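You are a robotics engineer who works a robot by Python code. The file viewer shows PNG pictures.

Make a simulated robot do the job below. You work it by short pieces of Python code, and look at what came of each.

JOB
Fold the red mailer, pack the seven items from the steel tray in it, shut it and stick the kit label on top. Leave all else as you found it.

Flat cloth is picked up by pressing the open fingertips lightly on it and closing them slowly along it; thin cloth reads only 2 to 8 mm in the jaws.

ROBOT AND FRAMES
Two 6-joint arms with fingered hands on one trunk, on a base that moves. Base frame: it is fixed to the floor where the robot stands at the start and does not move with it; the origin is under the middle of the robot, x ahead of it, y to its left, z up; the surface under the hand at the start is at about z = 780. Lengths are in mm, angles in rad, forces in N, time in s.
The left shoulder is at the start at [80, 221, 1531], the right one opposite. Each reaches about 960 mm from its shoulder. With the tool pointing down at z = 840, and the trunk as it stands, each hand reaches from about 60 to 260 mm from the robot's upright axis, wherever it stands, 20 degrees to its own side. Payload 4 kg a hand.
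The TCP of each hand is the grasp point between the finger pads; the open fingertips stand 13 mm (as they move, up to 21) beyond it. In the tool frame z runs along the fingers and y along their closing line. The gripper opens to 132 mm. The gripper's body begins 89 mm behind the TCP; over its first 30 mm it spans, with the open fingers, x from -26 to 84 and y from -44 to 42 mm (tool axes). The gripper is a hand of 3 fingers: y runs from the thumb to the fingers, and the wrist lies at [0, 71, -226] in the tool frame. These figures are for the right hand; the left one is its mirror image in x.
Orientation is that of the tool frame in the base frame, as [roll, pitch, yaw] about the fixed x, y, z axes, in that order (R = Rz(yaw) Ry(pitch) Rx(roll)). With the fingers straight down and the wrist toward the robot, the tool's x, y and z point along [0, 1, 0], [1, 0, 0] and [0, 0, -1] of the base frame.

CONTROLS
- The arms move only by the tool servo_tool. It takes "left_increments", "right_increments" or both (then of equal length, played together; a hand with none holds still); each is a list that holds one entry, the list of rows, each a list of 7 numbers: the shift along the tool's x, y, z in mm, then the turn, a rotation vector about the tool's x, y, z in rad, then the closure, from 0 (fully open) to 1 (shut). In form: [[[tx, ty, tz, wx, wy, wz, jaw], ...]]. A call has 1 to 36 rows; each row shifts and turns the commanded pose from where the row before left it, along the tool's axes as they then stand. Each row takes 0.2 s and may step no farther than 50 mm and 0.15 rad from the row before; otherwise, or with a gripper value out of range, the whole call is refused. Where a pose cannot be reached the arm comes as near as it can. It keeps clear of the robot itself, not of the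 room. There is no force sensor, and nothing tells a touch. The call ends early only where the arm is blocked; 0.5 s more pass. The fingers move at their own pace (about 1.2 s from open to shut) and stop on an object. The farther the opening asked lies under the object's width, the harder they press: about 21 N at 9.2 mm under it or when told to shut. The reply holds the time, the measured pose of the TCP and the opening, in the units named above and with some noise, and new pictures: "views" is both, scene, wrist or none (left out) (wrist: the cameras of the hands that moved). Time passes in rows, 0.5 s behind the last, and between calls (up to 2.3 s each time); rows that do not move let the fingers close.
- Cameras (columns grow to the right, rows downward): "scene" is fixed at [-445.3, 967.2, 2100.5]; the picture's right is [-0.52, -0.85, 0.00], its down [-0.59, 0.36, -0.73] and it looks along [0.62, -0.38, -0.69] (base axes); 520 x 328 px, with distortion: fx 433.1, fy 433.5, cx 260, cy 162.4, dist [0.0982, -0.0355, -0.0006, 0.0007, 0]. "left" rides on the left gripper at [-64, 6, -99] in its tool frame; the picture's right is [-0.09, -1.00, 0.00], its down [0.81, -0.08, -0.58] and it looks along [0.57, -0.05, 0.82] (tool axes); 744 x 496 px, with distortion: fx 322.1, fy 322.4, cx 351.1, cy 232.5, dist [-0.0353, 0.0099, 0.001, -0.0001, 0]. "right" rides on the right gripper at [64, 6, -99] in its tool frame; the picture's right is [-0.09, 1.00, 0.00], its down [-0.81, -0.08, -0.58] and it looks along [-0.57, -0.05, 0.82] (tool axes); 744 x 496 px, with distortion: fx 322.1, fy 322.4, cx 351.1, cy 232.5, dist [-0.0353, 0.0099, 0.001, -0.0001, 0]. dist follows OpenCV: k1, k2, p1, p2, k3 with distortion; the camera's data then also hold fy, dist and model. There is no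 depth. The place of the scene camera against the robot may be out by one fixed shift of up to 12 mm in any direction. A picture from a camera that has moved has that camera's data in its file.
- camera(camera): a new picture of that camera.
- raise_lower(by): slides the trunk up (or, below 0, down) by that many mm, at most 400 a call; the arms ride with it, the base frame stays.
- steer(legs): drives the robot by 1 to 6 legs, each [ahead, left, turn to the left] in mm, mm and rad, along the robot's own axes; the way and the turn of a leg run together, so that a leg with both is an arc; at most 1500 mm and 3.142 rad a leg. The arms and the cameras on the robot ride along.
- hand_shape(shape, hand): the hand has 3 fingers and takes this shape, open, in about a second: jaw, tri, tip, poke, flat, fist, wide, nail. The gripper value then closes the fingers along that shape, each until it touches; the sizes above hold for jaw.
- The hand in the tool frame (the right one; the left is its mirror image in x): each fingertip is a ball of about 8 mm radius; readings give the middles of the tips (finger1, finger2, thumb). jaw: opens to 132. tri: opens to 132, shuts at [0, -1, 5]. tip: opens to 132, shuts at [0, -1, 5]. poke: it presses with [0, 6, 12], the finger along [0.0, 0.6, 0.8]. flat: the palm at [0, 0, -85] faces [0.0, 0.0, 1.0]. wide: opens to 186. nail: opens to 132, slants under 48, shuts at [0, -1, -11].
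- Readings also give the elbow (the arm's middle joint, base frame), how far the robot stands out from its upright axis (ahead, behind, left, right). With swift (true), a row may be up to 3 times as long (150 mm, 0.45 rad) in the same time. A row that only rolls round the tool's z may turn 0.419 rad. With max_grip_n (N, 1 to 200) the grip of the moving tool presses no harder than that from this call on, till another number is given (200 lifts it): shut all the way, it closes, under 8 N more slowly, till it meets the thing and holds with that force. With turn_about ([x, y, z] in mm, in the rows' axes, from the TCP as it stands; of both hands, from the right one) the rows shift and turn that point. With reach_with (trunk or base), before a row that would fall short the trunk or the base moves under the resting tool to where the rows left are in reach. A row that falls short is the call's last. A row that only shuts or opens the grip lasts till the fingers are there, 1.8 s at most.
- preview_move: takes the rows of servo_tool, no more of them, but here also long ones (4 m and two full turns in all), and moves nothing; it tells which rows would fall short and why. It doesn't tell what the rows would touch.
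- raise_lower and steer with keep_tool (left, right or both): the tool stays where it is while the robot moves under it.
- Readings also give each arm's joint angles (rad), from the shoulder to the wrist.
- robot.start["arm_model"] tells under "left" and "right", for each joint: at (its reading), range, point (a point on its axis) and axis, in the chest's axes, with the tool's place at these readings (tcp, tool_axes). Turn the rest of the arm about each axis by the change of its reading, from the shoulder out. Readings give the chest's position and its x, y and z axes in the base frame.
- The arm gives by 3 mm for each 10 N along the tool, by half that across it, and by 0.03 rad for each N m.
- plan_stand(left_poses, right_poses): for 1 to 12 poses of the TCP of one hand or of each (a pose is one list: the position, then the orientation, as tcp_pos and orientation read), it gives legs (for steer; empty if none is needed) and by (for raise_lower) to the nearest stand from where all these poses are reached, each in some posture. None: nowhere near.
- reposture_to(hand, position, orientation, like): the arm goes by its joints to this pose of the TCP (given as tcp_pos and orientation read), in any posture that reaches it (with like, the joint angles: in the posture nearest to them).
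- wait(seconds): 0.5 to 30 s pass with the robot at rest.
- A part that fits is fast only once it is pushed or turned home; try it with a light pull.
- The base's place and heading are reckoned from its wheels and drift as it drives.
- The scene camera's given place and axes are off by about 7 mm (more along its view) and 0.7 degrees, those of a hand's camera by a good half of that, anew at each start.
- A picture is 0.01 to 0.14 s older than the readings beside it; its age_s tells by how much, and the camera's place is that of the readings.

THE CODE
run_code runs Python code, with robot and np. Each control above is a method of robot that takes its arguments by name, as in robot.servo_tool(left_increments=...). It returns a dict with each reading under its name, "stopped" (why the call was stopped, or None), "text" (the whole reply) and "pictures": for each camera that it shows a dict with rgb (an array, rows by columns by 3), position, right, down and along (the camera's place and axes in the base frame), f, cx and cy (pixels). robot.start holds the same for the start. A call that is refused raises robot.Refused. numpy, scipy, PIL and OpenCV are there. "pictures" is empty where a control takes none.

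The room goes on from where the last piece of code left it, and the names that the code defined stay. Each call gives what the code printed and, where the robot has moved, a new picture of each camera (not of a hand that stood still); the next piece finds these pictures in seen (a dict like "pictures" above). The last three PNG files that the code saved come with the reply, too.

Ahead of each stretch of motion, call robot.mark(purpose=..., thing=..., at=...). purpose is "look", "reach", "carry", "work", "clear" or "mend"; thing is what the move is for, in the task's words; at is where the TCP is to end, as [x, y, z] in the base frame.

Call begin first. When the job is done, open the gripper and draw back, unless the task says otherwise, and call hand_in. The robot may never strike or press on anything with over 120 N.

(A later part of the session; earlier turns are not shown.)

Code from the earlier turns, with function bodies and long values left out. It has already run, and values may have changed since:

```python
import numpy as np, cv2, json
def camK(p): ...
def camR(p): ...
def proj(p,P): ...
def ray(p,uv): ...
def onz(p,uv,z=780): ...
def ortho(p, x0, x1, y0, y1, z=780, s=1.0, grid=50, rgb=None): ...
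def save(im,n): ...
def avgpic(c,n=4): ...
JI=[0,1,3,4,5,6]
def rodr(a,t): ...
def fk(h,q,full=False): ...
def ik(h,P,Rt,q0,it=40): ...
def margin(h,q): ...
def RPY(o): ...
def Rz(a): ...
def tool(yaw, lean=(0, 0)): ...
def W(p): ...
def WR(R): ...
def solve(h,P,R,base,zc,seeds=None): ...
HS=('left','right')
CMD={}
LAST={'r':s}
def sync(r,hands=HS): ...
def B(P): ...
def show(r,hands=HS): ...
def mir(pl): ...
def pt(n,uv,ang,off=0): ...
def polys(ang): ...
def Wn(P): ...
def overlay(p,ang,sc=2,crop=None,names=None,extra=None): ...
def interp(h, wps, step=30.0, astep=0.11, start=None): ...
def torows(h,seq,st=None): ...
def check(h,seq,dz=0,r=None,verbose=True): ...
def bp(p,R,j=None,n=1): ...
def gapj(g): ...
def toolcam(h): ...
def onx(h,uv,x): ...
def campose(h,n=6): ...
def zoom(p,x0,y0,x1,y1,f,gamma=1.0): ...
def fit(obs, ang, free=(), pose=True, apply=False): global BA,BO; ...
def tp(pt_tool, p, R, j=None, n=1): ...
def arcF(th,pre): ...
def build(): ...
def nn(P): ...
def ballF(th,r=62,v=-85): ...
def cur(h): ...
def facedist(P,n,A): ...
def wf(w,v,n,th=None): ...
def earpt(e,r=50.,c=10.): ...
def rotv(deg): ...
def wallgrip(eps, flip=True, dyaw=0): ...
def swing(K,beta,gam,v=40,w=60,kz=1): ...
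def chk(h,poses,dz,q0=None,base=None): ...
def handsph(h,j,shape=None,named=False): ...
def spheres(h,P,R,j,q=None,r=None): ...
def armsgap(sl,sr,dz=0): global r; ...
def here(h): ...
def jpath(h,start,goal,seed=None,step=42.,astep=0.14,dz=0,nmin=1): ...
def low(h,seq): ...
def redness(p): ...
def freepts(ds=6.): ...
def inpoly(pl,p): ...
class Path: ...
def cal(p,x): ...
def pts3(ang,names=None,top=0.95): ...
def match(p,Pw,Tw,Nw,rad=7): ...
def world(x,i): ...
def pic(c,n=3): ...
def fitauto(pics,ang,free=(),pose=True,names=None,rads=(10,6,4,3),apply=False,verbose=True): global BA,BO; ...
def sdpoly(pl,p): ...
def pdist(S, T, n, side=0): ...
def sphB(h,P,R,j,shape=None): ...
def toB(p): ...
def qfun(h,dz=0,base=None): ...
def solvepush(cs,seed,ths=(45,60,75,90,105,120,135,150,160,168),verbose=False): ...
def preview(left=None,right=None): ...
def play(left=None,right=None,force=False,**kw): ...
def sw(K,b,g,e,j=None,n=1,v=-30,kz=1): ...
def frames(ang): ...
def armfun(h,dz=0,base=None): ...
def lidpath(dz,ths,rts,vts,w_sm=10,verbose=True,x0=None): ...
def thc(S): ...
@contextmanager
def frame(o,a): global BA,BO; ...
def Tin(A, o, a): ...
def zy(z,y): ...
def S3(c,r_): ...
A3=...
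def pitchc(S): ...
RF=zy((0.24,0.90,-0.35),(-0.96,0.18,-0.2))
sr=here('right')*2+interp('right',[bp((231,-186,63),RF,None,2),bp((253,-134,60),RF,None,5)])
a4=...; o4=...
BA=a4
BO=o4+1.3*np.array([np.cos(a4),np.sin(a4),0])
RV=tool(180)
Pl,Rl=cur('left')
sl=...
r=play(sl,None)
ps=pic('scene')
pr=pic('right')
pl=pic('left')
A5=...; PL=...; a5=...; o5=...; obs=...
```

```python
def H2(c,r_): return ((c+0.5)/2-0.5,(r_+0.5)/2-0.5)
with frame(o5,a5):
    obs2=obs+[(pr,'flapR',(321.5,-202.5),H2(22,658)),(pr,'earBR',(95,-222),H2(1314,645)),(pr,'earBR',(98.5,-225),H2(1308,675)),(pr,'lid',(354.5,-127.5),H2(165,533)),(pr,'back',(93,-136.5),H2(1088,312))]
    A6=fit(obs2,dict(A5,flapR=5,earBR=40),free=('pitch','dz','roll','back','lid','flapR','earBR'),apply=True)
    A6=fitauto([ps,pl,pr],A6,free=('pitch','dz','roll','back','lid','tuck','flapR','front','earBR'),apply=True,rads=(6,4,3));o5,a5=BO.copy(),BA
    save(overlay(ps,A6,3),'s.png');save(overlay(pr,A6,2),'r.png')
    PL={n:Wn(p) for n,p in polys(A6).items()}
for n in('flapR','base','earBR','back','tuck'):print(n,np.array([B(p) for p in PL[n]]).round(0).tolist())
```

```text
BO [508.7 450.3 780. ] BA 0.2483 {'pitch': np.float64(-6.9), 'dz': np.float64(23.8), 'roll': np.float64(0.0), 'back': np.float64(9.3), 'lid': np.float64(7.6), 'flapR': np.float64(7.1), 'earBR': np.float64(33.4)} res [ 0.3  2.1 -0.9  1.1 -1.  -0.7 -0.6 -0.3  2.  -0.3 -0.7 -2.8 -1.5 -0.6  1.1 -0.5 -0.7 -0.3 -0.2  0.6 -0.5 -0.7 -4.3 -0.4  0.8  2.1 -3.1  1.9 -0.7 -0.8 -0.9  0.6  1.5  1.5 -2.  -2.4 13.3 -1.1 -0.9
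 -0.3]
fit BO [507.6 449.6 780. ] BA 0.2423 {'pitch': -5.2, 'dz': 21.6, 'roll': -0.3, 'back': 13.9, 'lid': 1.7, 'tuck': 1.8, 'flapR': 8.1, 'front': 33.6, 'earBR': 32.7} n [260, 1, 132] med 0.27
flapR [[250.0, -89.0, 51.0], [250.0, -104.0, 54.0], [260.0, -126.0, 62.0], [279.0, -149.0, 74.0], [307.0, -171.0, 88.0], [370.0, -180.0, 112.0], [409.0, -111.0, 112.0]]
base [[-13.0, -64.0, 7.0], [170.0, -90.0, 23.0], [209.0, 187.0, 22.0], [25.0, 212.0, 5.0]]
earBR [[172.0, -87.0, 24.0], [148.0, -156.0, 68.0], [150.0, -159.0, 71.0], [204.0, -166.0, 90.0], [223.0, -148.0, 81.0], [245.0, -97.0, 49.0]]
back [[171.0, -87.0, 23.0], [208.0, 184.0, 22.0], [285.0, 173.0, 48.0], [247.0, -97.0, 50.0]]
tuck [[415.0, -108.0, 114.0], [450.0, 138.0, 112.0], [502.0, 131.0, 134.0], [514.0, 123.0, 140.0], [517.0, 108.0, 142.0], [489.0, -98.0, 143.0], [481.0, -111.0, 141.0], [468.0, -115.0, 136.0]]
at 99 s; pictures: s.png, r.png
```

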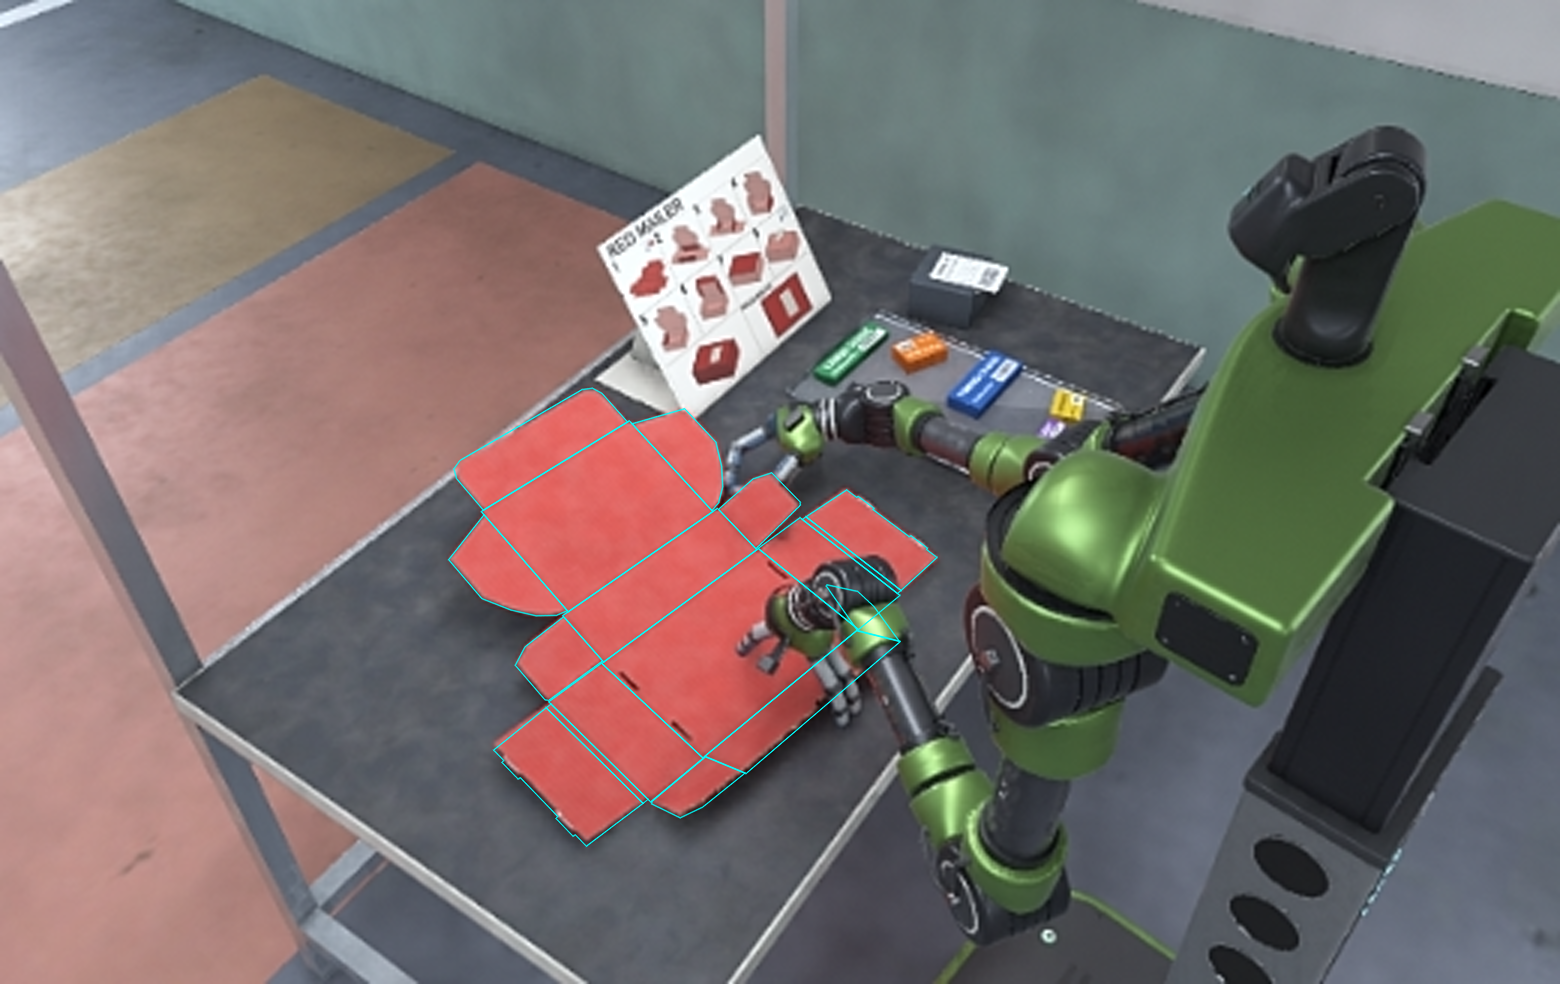

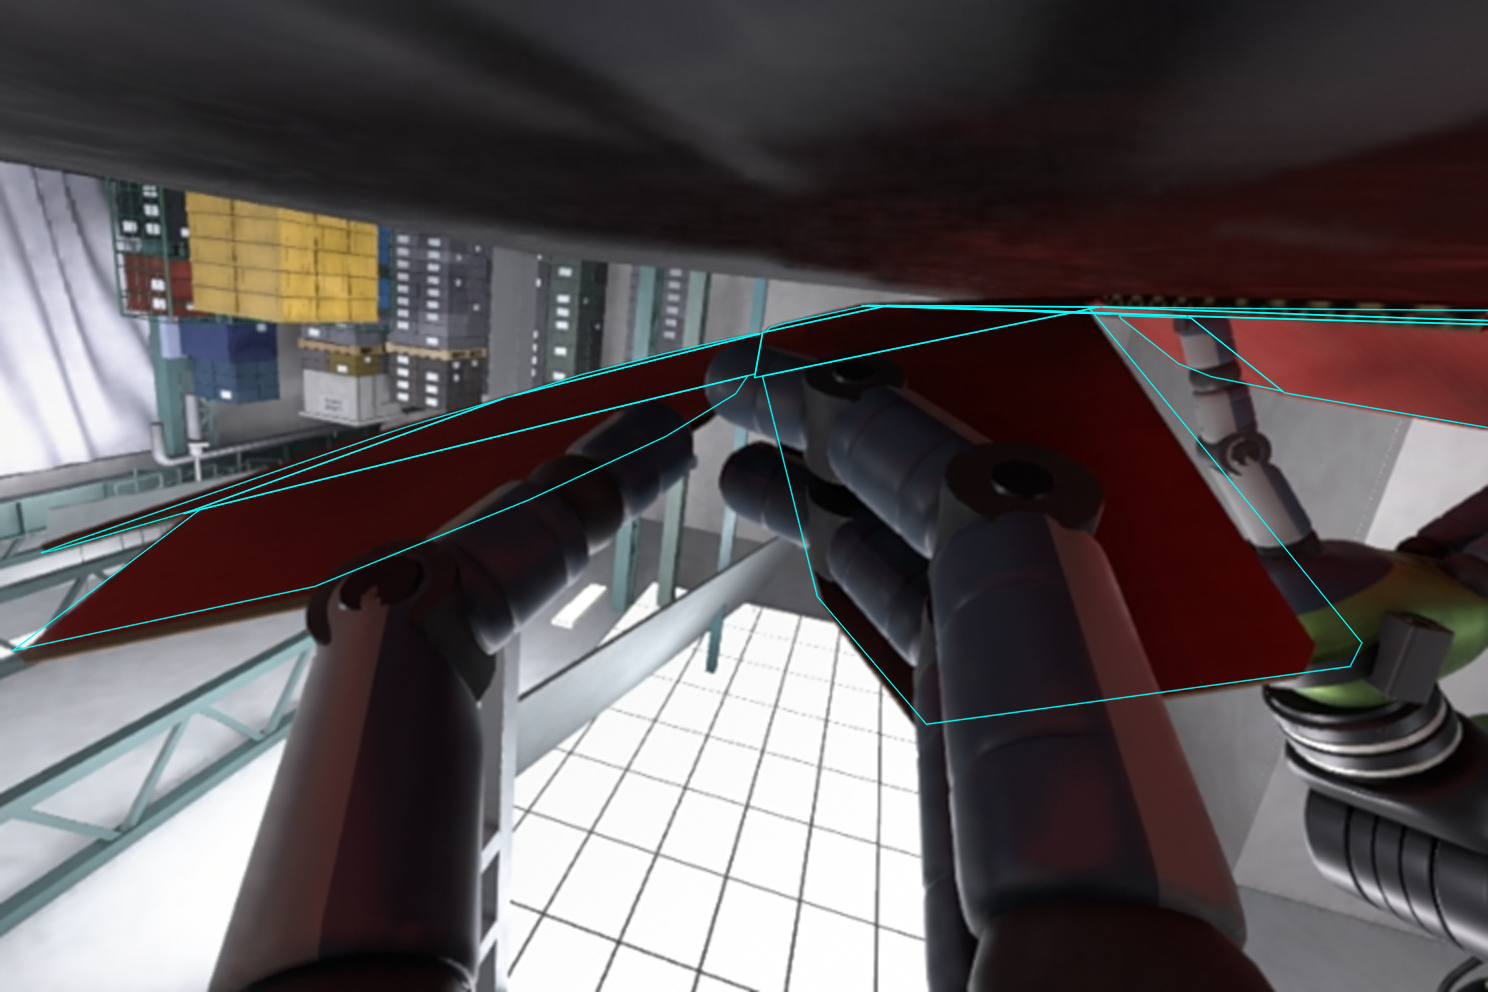

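```python
BO=np.array([508.3,449.9,780.]);BA=0.245
show(r)
def basefor(a,l,t):
    x,y,h=LAST['r']['robot x, y, heading'];return (x+a*np.cos(h)-l*np.sin(h),y+a*np.sin(h)+l*np.cos(h),h+t)
for leg in((100,25,0),(120,25,0),(110,40,0)):
    b=basefor(*leg);print(leg,np.round(b,2))
    for h in HS:
        f,inv=armfun(h,0,b);q,e=inv(*cur(h),r[h+'_joint angles']);print(h,'e %.3f'%e,q.round(2),margin(h,q).round(2),'elbow',W(f(q[JI])[3][0,:3]).round(0))
    f,inv=armfun('left',0,b)
    for P in((0,60,5),(0,260,5)):
        q,e=inv(np.array(P,float),tool(180,(0,-8)),r['left_joint angles']);print(P,'e %.3f'%e,q.round(2),'elbow',W(f(q[JI])[3][0,:3]).round(0))
```

```text
t 99.2 stopped None chest [-12.1, 196.9, 1320.6] base [-11.2, 193.3, 0.304]
left box [-99.4 -17.9  13.3] err [-0.4 -3.1  8.3] rerr [ 0.009 -0.033  0.006] gap 130.2 marg [1.42 1.08 0.6  2.5  0.75 0.39]
   tips tool [[-12.6, 75.5, 3.5], [11.7, 78.6, 2.2], [0.3, -85.4, -1.4]] box [[-175.8, -16.1, 7.2], [-175.5, -40.6, 8.5], [-14.9, -6.1, 17.6]]
right box [ 176.3 -178.3   58.1] err [ 0.3 -1.3 -1.9] rerr [-0.004  0.003 -0.001] gap 3.9 marg [1.72 1.61 0.75 1.27 1.18 0.44]
   tips tool [[11.7, 9.0, 4.8], [-11.9, 9.9, 4.8], [0.5, -11.2, 4.0]] box [[170.0, -177.7, 43.9], [165.3, -168.9, 65.3], [187.9, -175.4, 58.4]]
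(100, 25, 0) [ 76.73 247.09   0.3 ]
left e 0.001 [-0.65 -0.25  0.    2.11 -0.45 -1.33 -2.43] [1.22 0.91 0.46 2.41 0.68 0.57] elbow [ 31. 499. 948.]
right e 0.000 [ 0.22  0.24  0.    1.26  1.44 -0.91  2.77] [1.65 1.39 1.23 1.42 1.1  0.23] elbow [340.  70. 966.]
(0, 60, 5) e 0.000 [-0.18 -0.1   0.    1.97  0.03 -1.16 -2.97] elbow [ 82. 480. 944.]
(0, 260, 5) e 0.550 [ 0.38  0.01  0.    1.86  0.4  -1.29 -3.  ] elbow [116. 508. 947.]
(120, 25, 0) [ 95.81 253.07   0.3 ]
left e 0.000 [-0.69 -0.29  0.    2.14 -0.47 -1.34 -2.39] [1.18 0.86 0.42 2.39 0.67 0.62] elbow [ 36. 513. 951.]
right e 0.000 [ 0.23  0.18  0.    1.34  1.43 -0.92  2.8 ] [1.64 1.33 1.23 1.43 1.09 0.21] elbow [339.  73. 959.]
(0, 60, 5) e 0.000 [-0.19 -0.16  0.    2.02  0.02 -1.16 -2.96] elbow [ 81. 484. 945.]
(0, 260, 5) e 0.568 [ 0.41 -0.03  0.    1.92  0.41 -1.3  -3.  ] elbow [122. 503. 945.]
(110, 40, 0) [ 81.78 264.39   0.3 ]
left e 0.000 [-0.71 -0.24  0.    2.1  -0.48 -1.36 -2.38] [1.16 0.91 0.46 2.38 0.65 0.63] elbow [ 39. 519. 948.]
right e 0.000 [ 0.26  0.22  0.    1.29  1.44 -0.95  2.78] [1.61 1.37 1.25 1.42 1.06 0.23] elbow [339.  82. 964.]
(0, 60, 5) e 0.000 [-0.23 -0.12  0.    1.99 -0.01 -1.16 -2.92] elbow [ 80. 497. 944.]
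(0, 260, 5) e 0.522 [ 0.36 -0.03  0.    1.91  0.38 -1.28 -3.  ] elbow [110. 515. 945.]
at 99 s; pictures: none, as the robot has not moved
```

```python
robot.mark(purpose='mend',thing='lid of the red mailer',at=list(r['right_tcp_pos']))
Lcmd=CMD['left'];Rcmd=CMD['right']
r=robot.steer(legs=[[100,40,0]],keep_tool='both');print(r['stopped'],[l for l in r['text'].split('\n') if ':' not in l or 'short' in l]);show(r)
ps=pic('scene');pr=pic('right');pl=pic('left')
with frame(BO,BA):
    A7=fitauto([ps,pr],A6,free=('pitch','dz','roll','back','lid','flapR','earBR'),apply=True,rads=(8,6,4,3));o7,a7=BO.copy(),BA
    save(overlay(ps,A7,3),'s.png');save(overlay(pr,A7,2),'r.png')
```

```text
None []
t 102.9 stopped None chest [70.2, 264.3, 1321.2] base [69.0, 266.4, 0.303]
left box [-100.9  -17.6   13.8] err [-1.9 -2.7  8.8] rerr [-0.003 -0.014 -0.005] gap 131.8 marg [1.15 0.92 0.44 2.38 0.64 0.62]
   tips tool [[-12.5, 72.9, 5.5], [12.2, 68.3, 7.1], [-0.1, -71.5, 5.6]] box [[-174.7, -14.7, 7.4], [-166.9, -38.6, 6.0], [-29.9, -8.2, 9.0]]
right box [ 178.3 -180.8   64. ] err [ 2.2 -3.9  4. ] rerr [ 0.002  0.003 -0.006] gap 4.1 marg [1.6  1.39 1.24 1.43 1.06 0.22]
   tips tool [[11.7, 9.0, 4.8], [-11.4, 5.6, 3.5], [0.5, -11.2, 4.0]] box [[172.0, -180.1, 49.8], [171.4, -173.1, 72.1], [189.8, -178.0, 64.4]]
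fit BO [510.9 454.3 780. ] BA 0.2614 {'pitch': -2.5, 'dz': 16.1, 'roll': -1.1, 'back': 3.2, 'lid': -14.2, 'flapR': 13.9, 'earBR': 41.6} n [137, 68] med 0.31
at 103 s; pictures: scene, right, s.png, r.png
```

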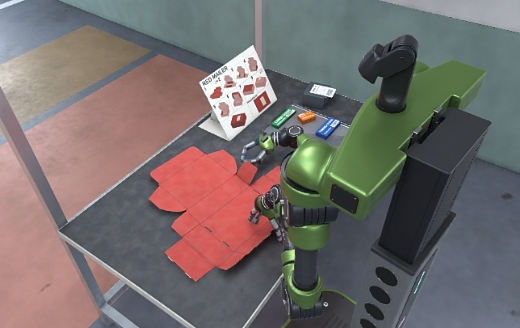

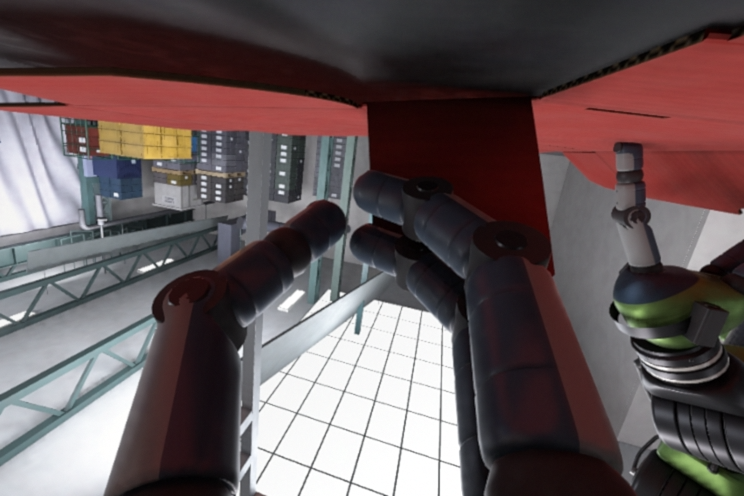

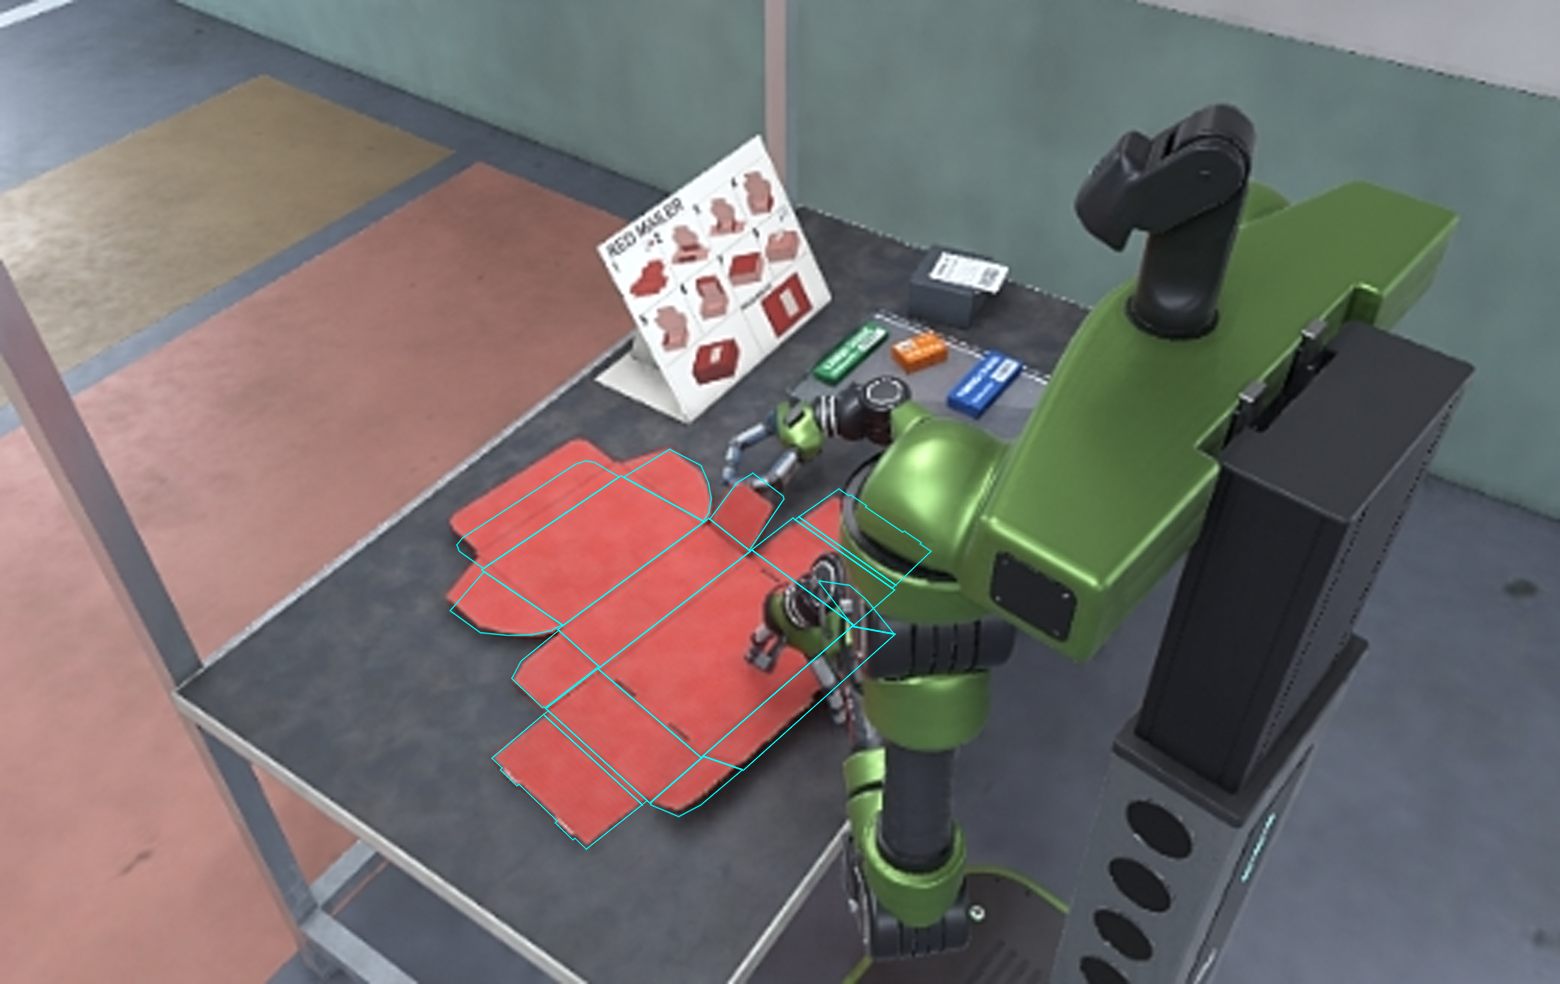

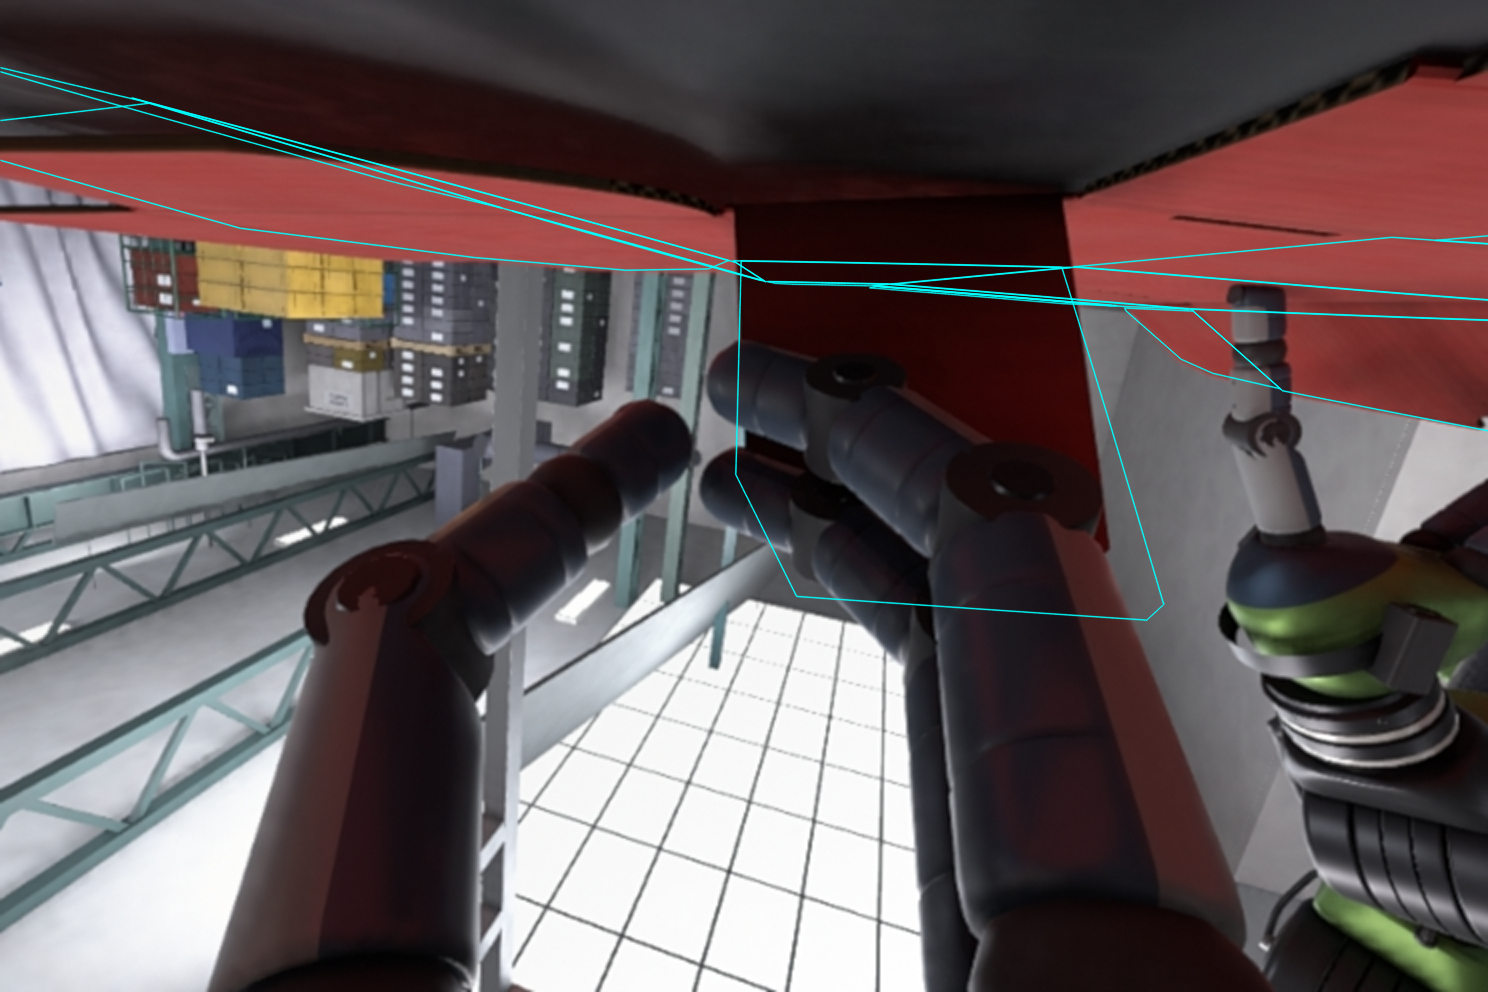

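```python
sync(r)
with frame(BO,BA):
    obs=[(ps,'inL',(-85,311.5),S3(585,847)),(ps,'inL',(85,311.5),S3(492,759)),(ps,'flapL',(321.5,202.5),S3(445,598)),
     (ps,'flapR',(321.5,-202.5),S3(668,450)),(ps,'lid',(354.5,-127.5),S3(619,462)),(ps,'base',(50,133.3),S3(625,689)),(ps,'base',(-50,133.3),S3(679,733)),
     (pr,'back',(93,-136.5),H2(1063,196)),(pr,'back',(172.5,-136.5),H2(734,209)),(pr,'base',(50,-133.3),H2(1250,226)),(pr,'earBR',(95,-222),H2(1109,545)),(pr,'flapR',(253.5,-202.5),H2(200,143))]
    A7=fit(obs,dict(front=35,earFR=104,back=2,lid=5,flapR=8,earBR=55),free=('back','lid','flapR','earBR'),apply=True)
    A7=fitauto([ps,pr],A7,free=('back','lid','tuck','flapR','earBR','front'),apply=True,rads=(6,4,3));o7,a7=BO.copy(),BA
    save(overlay(ps,A7,3),'s.png');save(overlay(pr,A7,2),'r.png');save(overlay(pl,A7,2),'l.png')
    for n in('flapR','earBR','tuck','front'):print(n,polys(A7)[n].round(0).tolist())
    show(r)
```

```text
BO [516.7 454.  780. ] BA 0.2647 {'back': np.float64(10.6), 'lid': np.float64(-9.3), 'flapR': np.float64(3.3), 'earBR': np.float64(64.5)} res [ -0.1  -0.2  -0.2   0.2  -0.   -0.    0.3  -1.   -0.8   0.4  -0.6  -0.4  -0.3  -0.    1.6  -7.5  -3.7  -0.2  -0.8 -10.2   0.2   3.2   0.8  -0.1]
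fit BO [513.9 454.5 780. ] BA 0.2715 {'back': 9.5, 'lid': -4.6, 'tuck': -2.5, 'flapR': 0.2, 'earBR': 59.0, 'front': 35.9} n [254, 96] med 0.27
flapR [[175.0, -128.0, 15.0], [178.0, -142.0, 15.0], [193.0, -163.0, 16.0], [218.0, -183.0, 19.0], [252.0, -202.0, 22.0], [320.0, -202.0, 28.0], [347.0, -128.0, 30.0]]
earBR [[95.0, -136.0, 1.0], [83.0, -181.0, 74.0], [86.0, -182.0, 77.0], [143.0, -182.0, 86.0], [159.0, -169.0, 68.0], [171.0, -136.0, 14.0]]
tuck [[353.0, -124.0, 30.0], [353.0, 124.0, 30.0], [410.0, 124.0, 33.0], [424.0, 118.0, 33.0], [430.0, 104.0, 33.0], [430.0, -104.0, 33.0], [424.0, -118.0, 33.0], [410.0, -124.0, 33.0]]
front [[-93.0, -136.0, 1.0], [-93.0, 136.0, 1.0], [-159.0, 136.0, 49.0], [-159.0, -136.0, 49.0]]
t 102.9 stopped None chest [70.2, 264.3, 1321.2] base [69.0, 266.4, 0.303]
left box [-107.9  -17.8   13.8] err [0. 0. 0.] rerr [0. 0. 0.] gap 131.8 marg [1.15 0.92 0.44 2.38 0.64 0.62]
   tips tool [[-12.5, 72.9, 5.5], [12.2, 68.3, 7.1], [-0.1, -71.5, 5.6]] box [[-181.7, -13.0, 7.4], [-174.5, -37.0, 6.0], [-36.8, -10.2, 9.0]]
right box [ 166.8 -188.4   64. ] err [0. 0. 0.] rerr [0. 0. 0.] gap 4.1 marg [1.6  1.39 1.24 1.43 1.06 0.22]
   tips tool [[11.7, 9.0, 4.8], [-11.4, 5.6, 3.5], [0.5, -11.2, 4.0]] box [[160.5, -187.5, 49.8], [160.1, -180.4, 72.1], [178.4, -185.9, 64.4]]
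at 103 s; pictures: s.png, r.png, l.png
```

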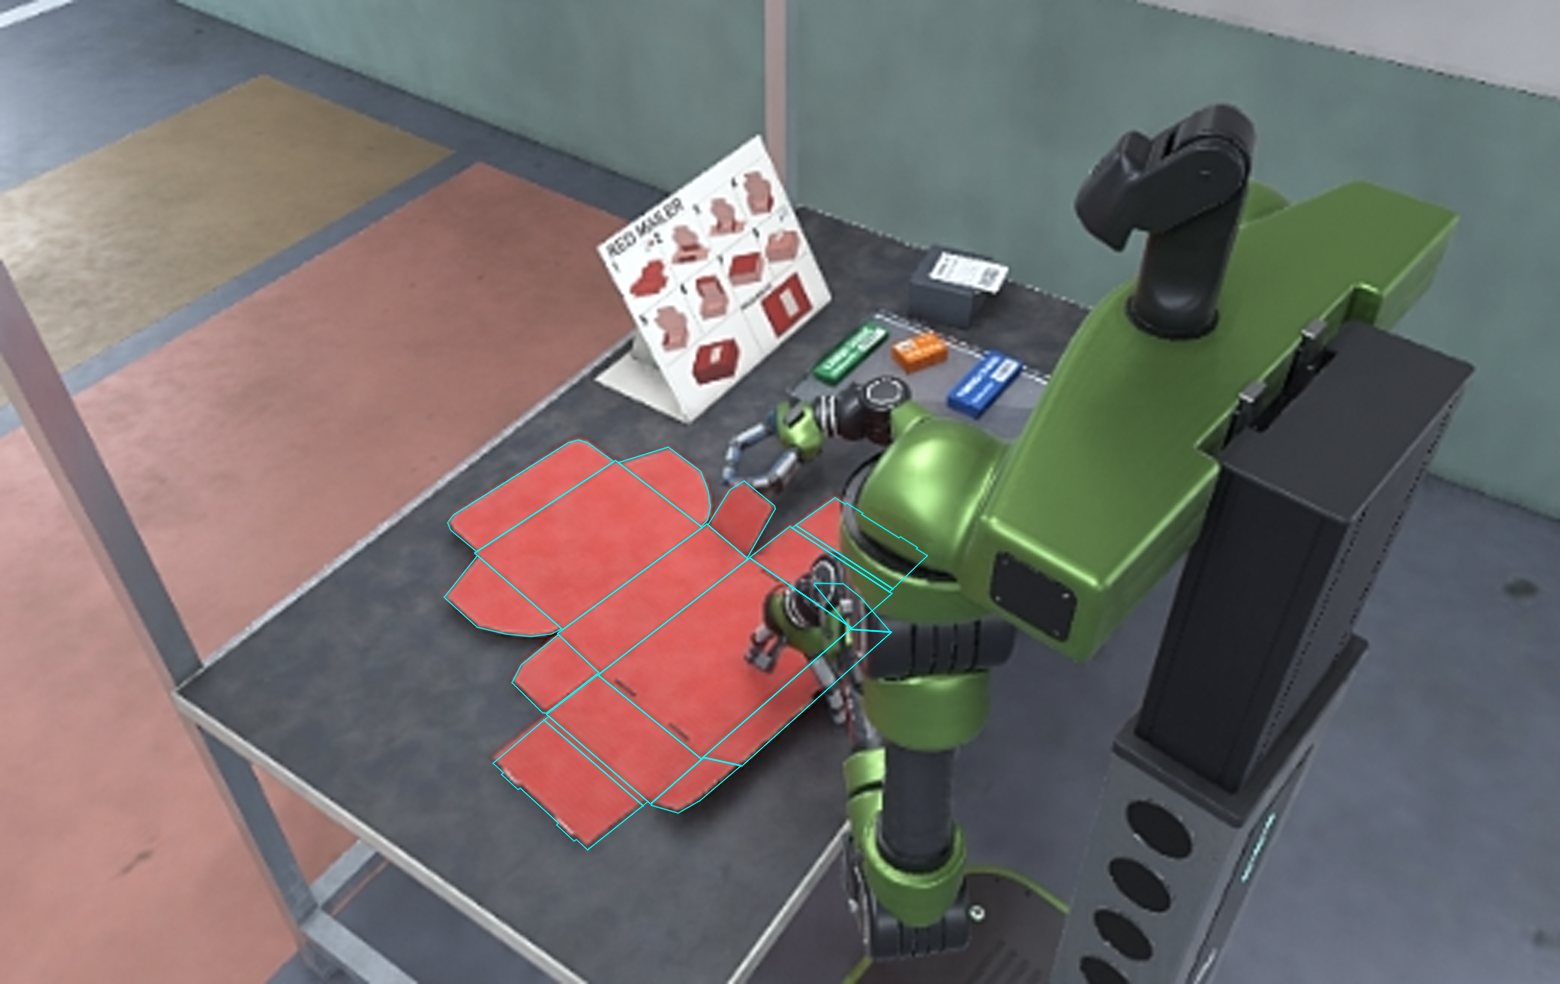

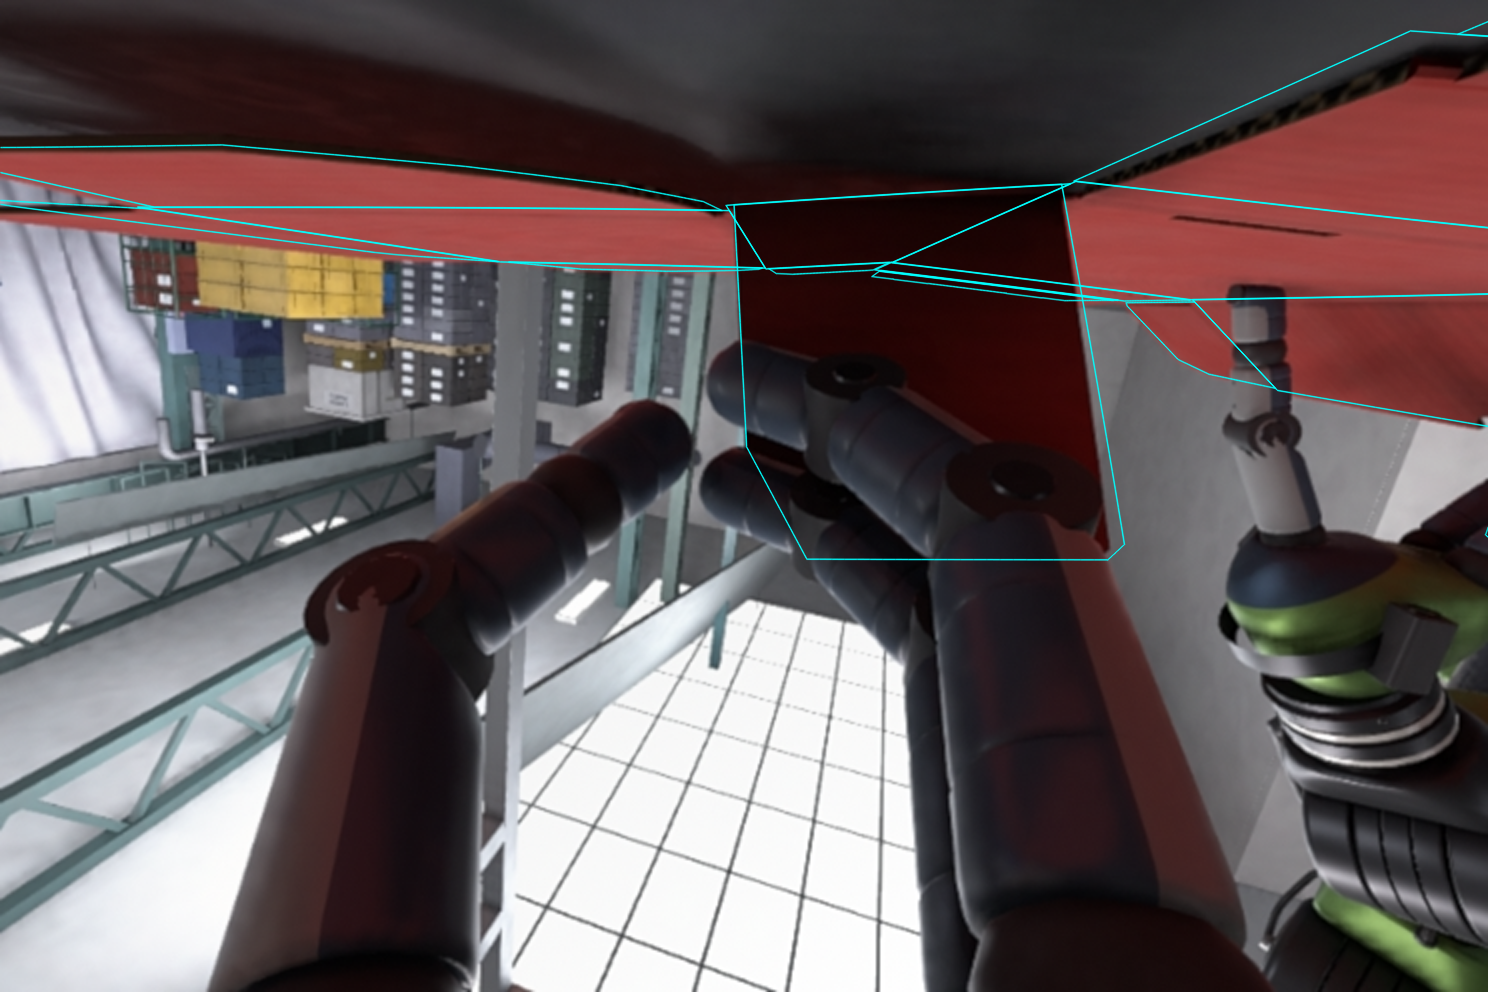

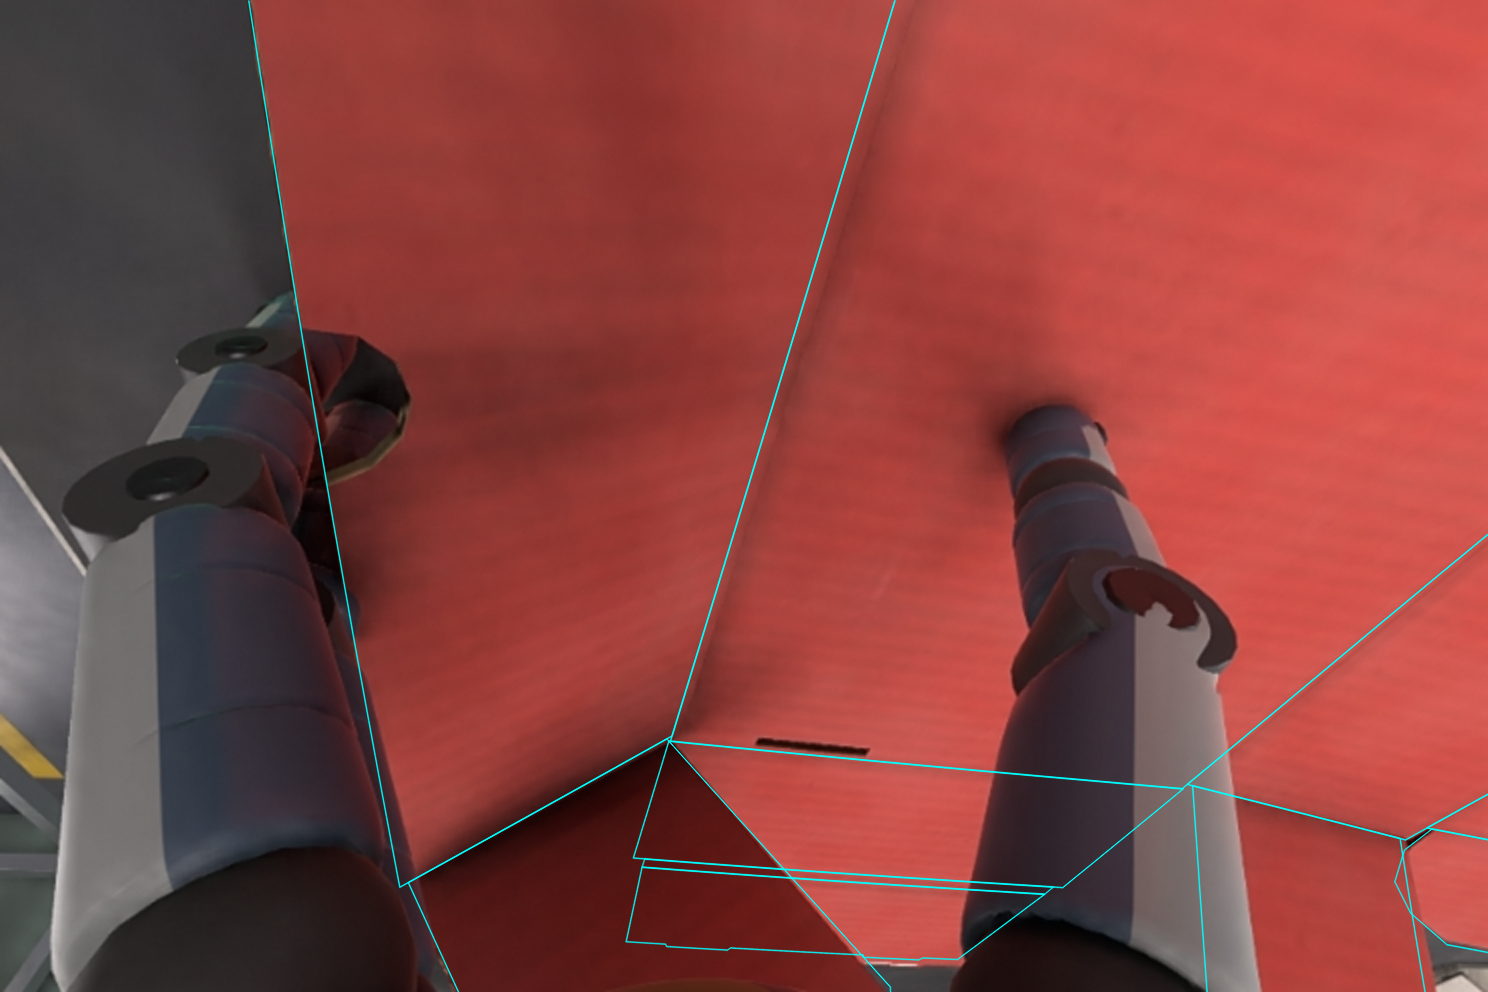

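```python
BO,BA=o7.copy(),a7
Pl,Rl=cur('left');Pr,Rr=cur('right')
RV=tool(188)
sl=interp('left',[bp(Pl+[-4,0,18],Rl,0),bp(Pl+[-8,0,72],Rl,0,2),bp((-80,-12,92),RV,0),bp((-25,-2,80),RV,0,2),bp((-2,0,55),RV,0),bp((-2,0,20),RV,0,2),bp((-2,0,5),RV,0,2)])
sr=interp('right',[bp((168,-212,66),Rr,None,2),bp((166,-245,78),Rr,None,2)])
check('left',sl);check('right',sr);print(armsgap(sl,sr).round(0))
sl=here('left')*2+sl
robot.mark(purpose='mend',thing='base of the red mailer',at=sl[-1][0].tolist())
r=play(sl,sr)
ps=pic('scene');pr=pic('right');pl=pic('left')
with frame(BO,BA):
    A8=fitauto([ps,pr],dict(A7,earBR=26,back=6,lid=-4,front=40),free=('back','lid','tuck','flapR','earBR','front'),apply=True,rads=(10,6,4,3));o8,a8=BO.copy(),BA
    save(overlay(ps,A8,3),'s.png');save(overlay(pr,A8,2),'r.png');save(overlay(pl,A8,2),'l.png')
    for n in('flapR','earBR','tuck'):print(n,polys(A8)[n].round(0).tolist())
```

```text
left rows 13 min margin 0.28 at 2 end 0.46 q [-0.5   0.    0.    1.86 -0.39 -1.28 -2.54]
right rows 4 min margin 0.22 at 3 end 0.22 q [ 0.38  0.3   0.    1.23  1.43 -1.06  2.78]
[185. 194. 206. 217. 224. 236. 248. 245. 242. 242. 242. 241. 239.]
left rows 15 min margin 0.28 at 4 end 0.46 q [-0.5   0.    0.    1.86 -0.39 -1.28 -2.54]
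right rows 4 min margin 0.22 at 3 end 0.22 q [ 0.38  0.3   0.    1.23  1.43 -1.06  2.78]
t 107.5 stopped None chest [69.2, 263.4, 1319.8] base [68.9, 266.4, 0.303]
left box [ 1.4  0.5 13.3] err [3.4 0.5 8.3] rerr [0.002 0.003 0.005] gap 131.8 marg [1.37 1.16 0.68 2.47 0.69 0.46]
   tips tool [[-12.2, 75.0, 4.8], [11.9, 74.9, 6.1], [0.1, -74.7, 4.9]] box [[-74.6, 1.8, 8.7], [-71.1, -22.0, 7.3], [75.3, 11.2, 8.3]]
right box [ 163.7 -243.3   72.4] err [-2.3  1.7 -5.6] rerr [-0.004 -0.001  0.006] gap 4.3 marg [1.49 1.44 1.2  1.43 0.94 0.23]
   tips tool [[11.7, 9.0, 4.8], [-11.4, 10.0, 4.5], [0.5, -11.2, 4.0]] box [[157.4, -242.5, 58.2], [152.9, -234.0, 79.2], [175.3, -240.7, 72.7]]
fit BO [516.6 456.3 780. ] BA 0.2799 {'back': 1.1, 'lid': -0.8, 'tuck': 1.0, 'flapR': 10.9, 'earBR': 29.3, 'front': 36.0} n [242, 167] med 0.3
flapR [[176.0, -128.0, 3.0], [179.0, -142.0, 5.0], [194.0, -163.0, 10.0], [219.0, -182.0, 13.0], [253.0, -201.0, 17.0], [321.0, -201.0, 18.0], [348.0, -128.0, 4.0]]
earBR [[95.0, -136.0, 1.0], [94.0, -211.0, 43.0], [98.0, -214.0, 44.0], [156.0, -214.0, 46.0], [168.0, -192.0, 34.0], [172.0, -136.0, 3.0]]
tuck [[354.0, -124.0, 4.0], [354.0, 124.0, 4.0], [411.0, 124.0, 5.0], [425.0, 118.0, 5.0], [431.0, 104.0, 5.0], [431.0, -104.0, 5.0], [425.0, -118.0, 5.0], [411.0, -124.0, 5.0]]
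at 108 s; pictures: scene, right, left, s.png, r.png, l.png
```

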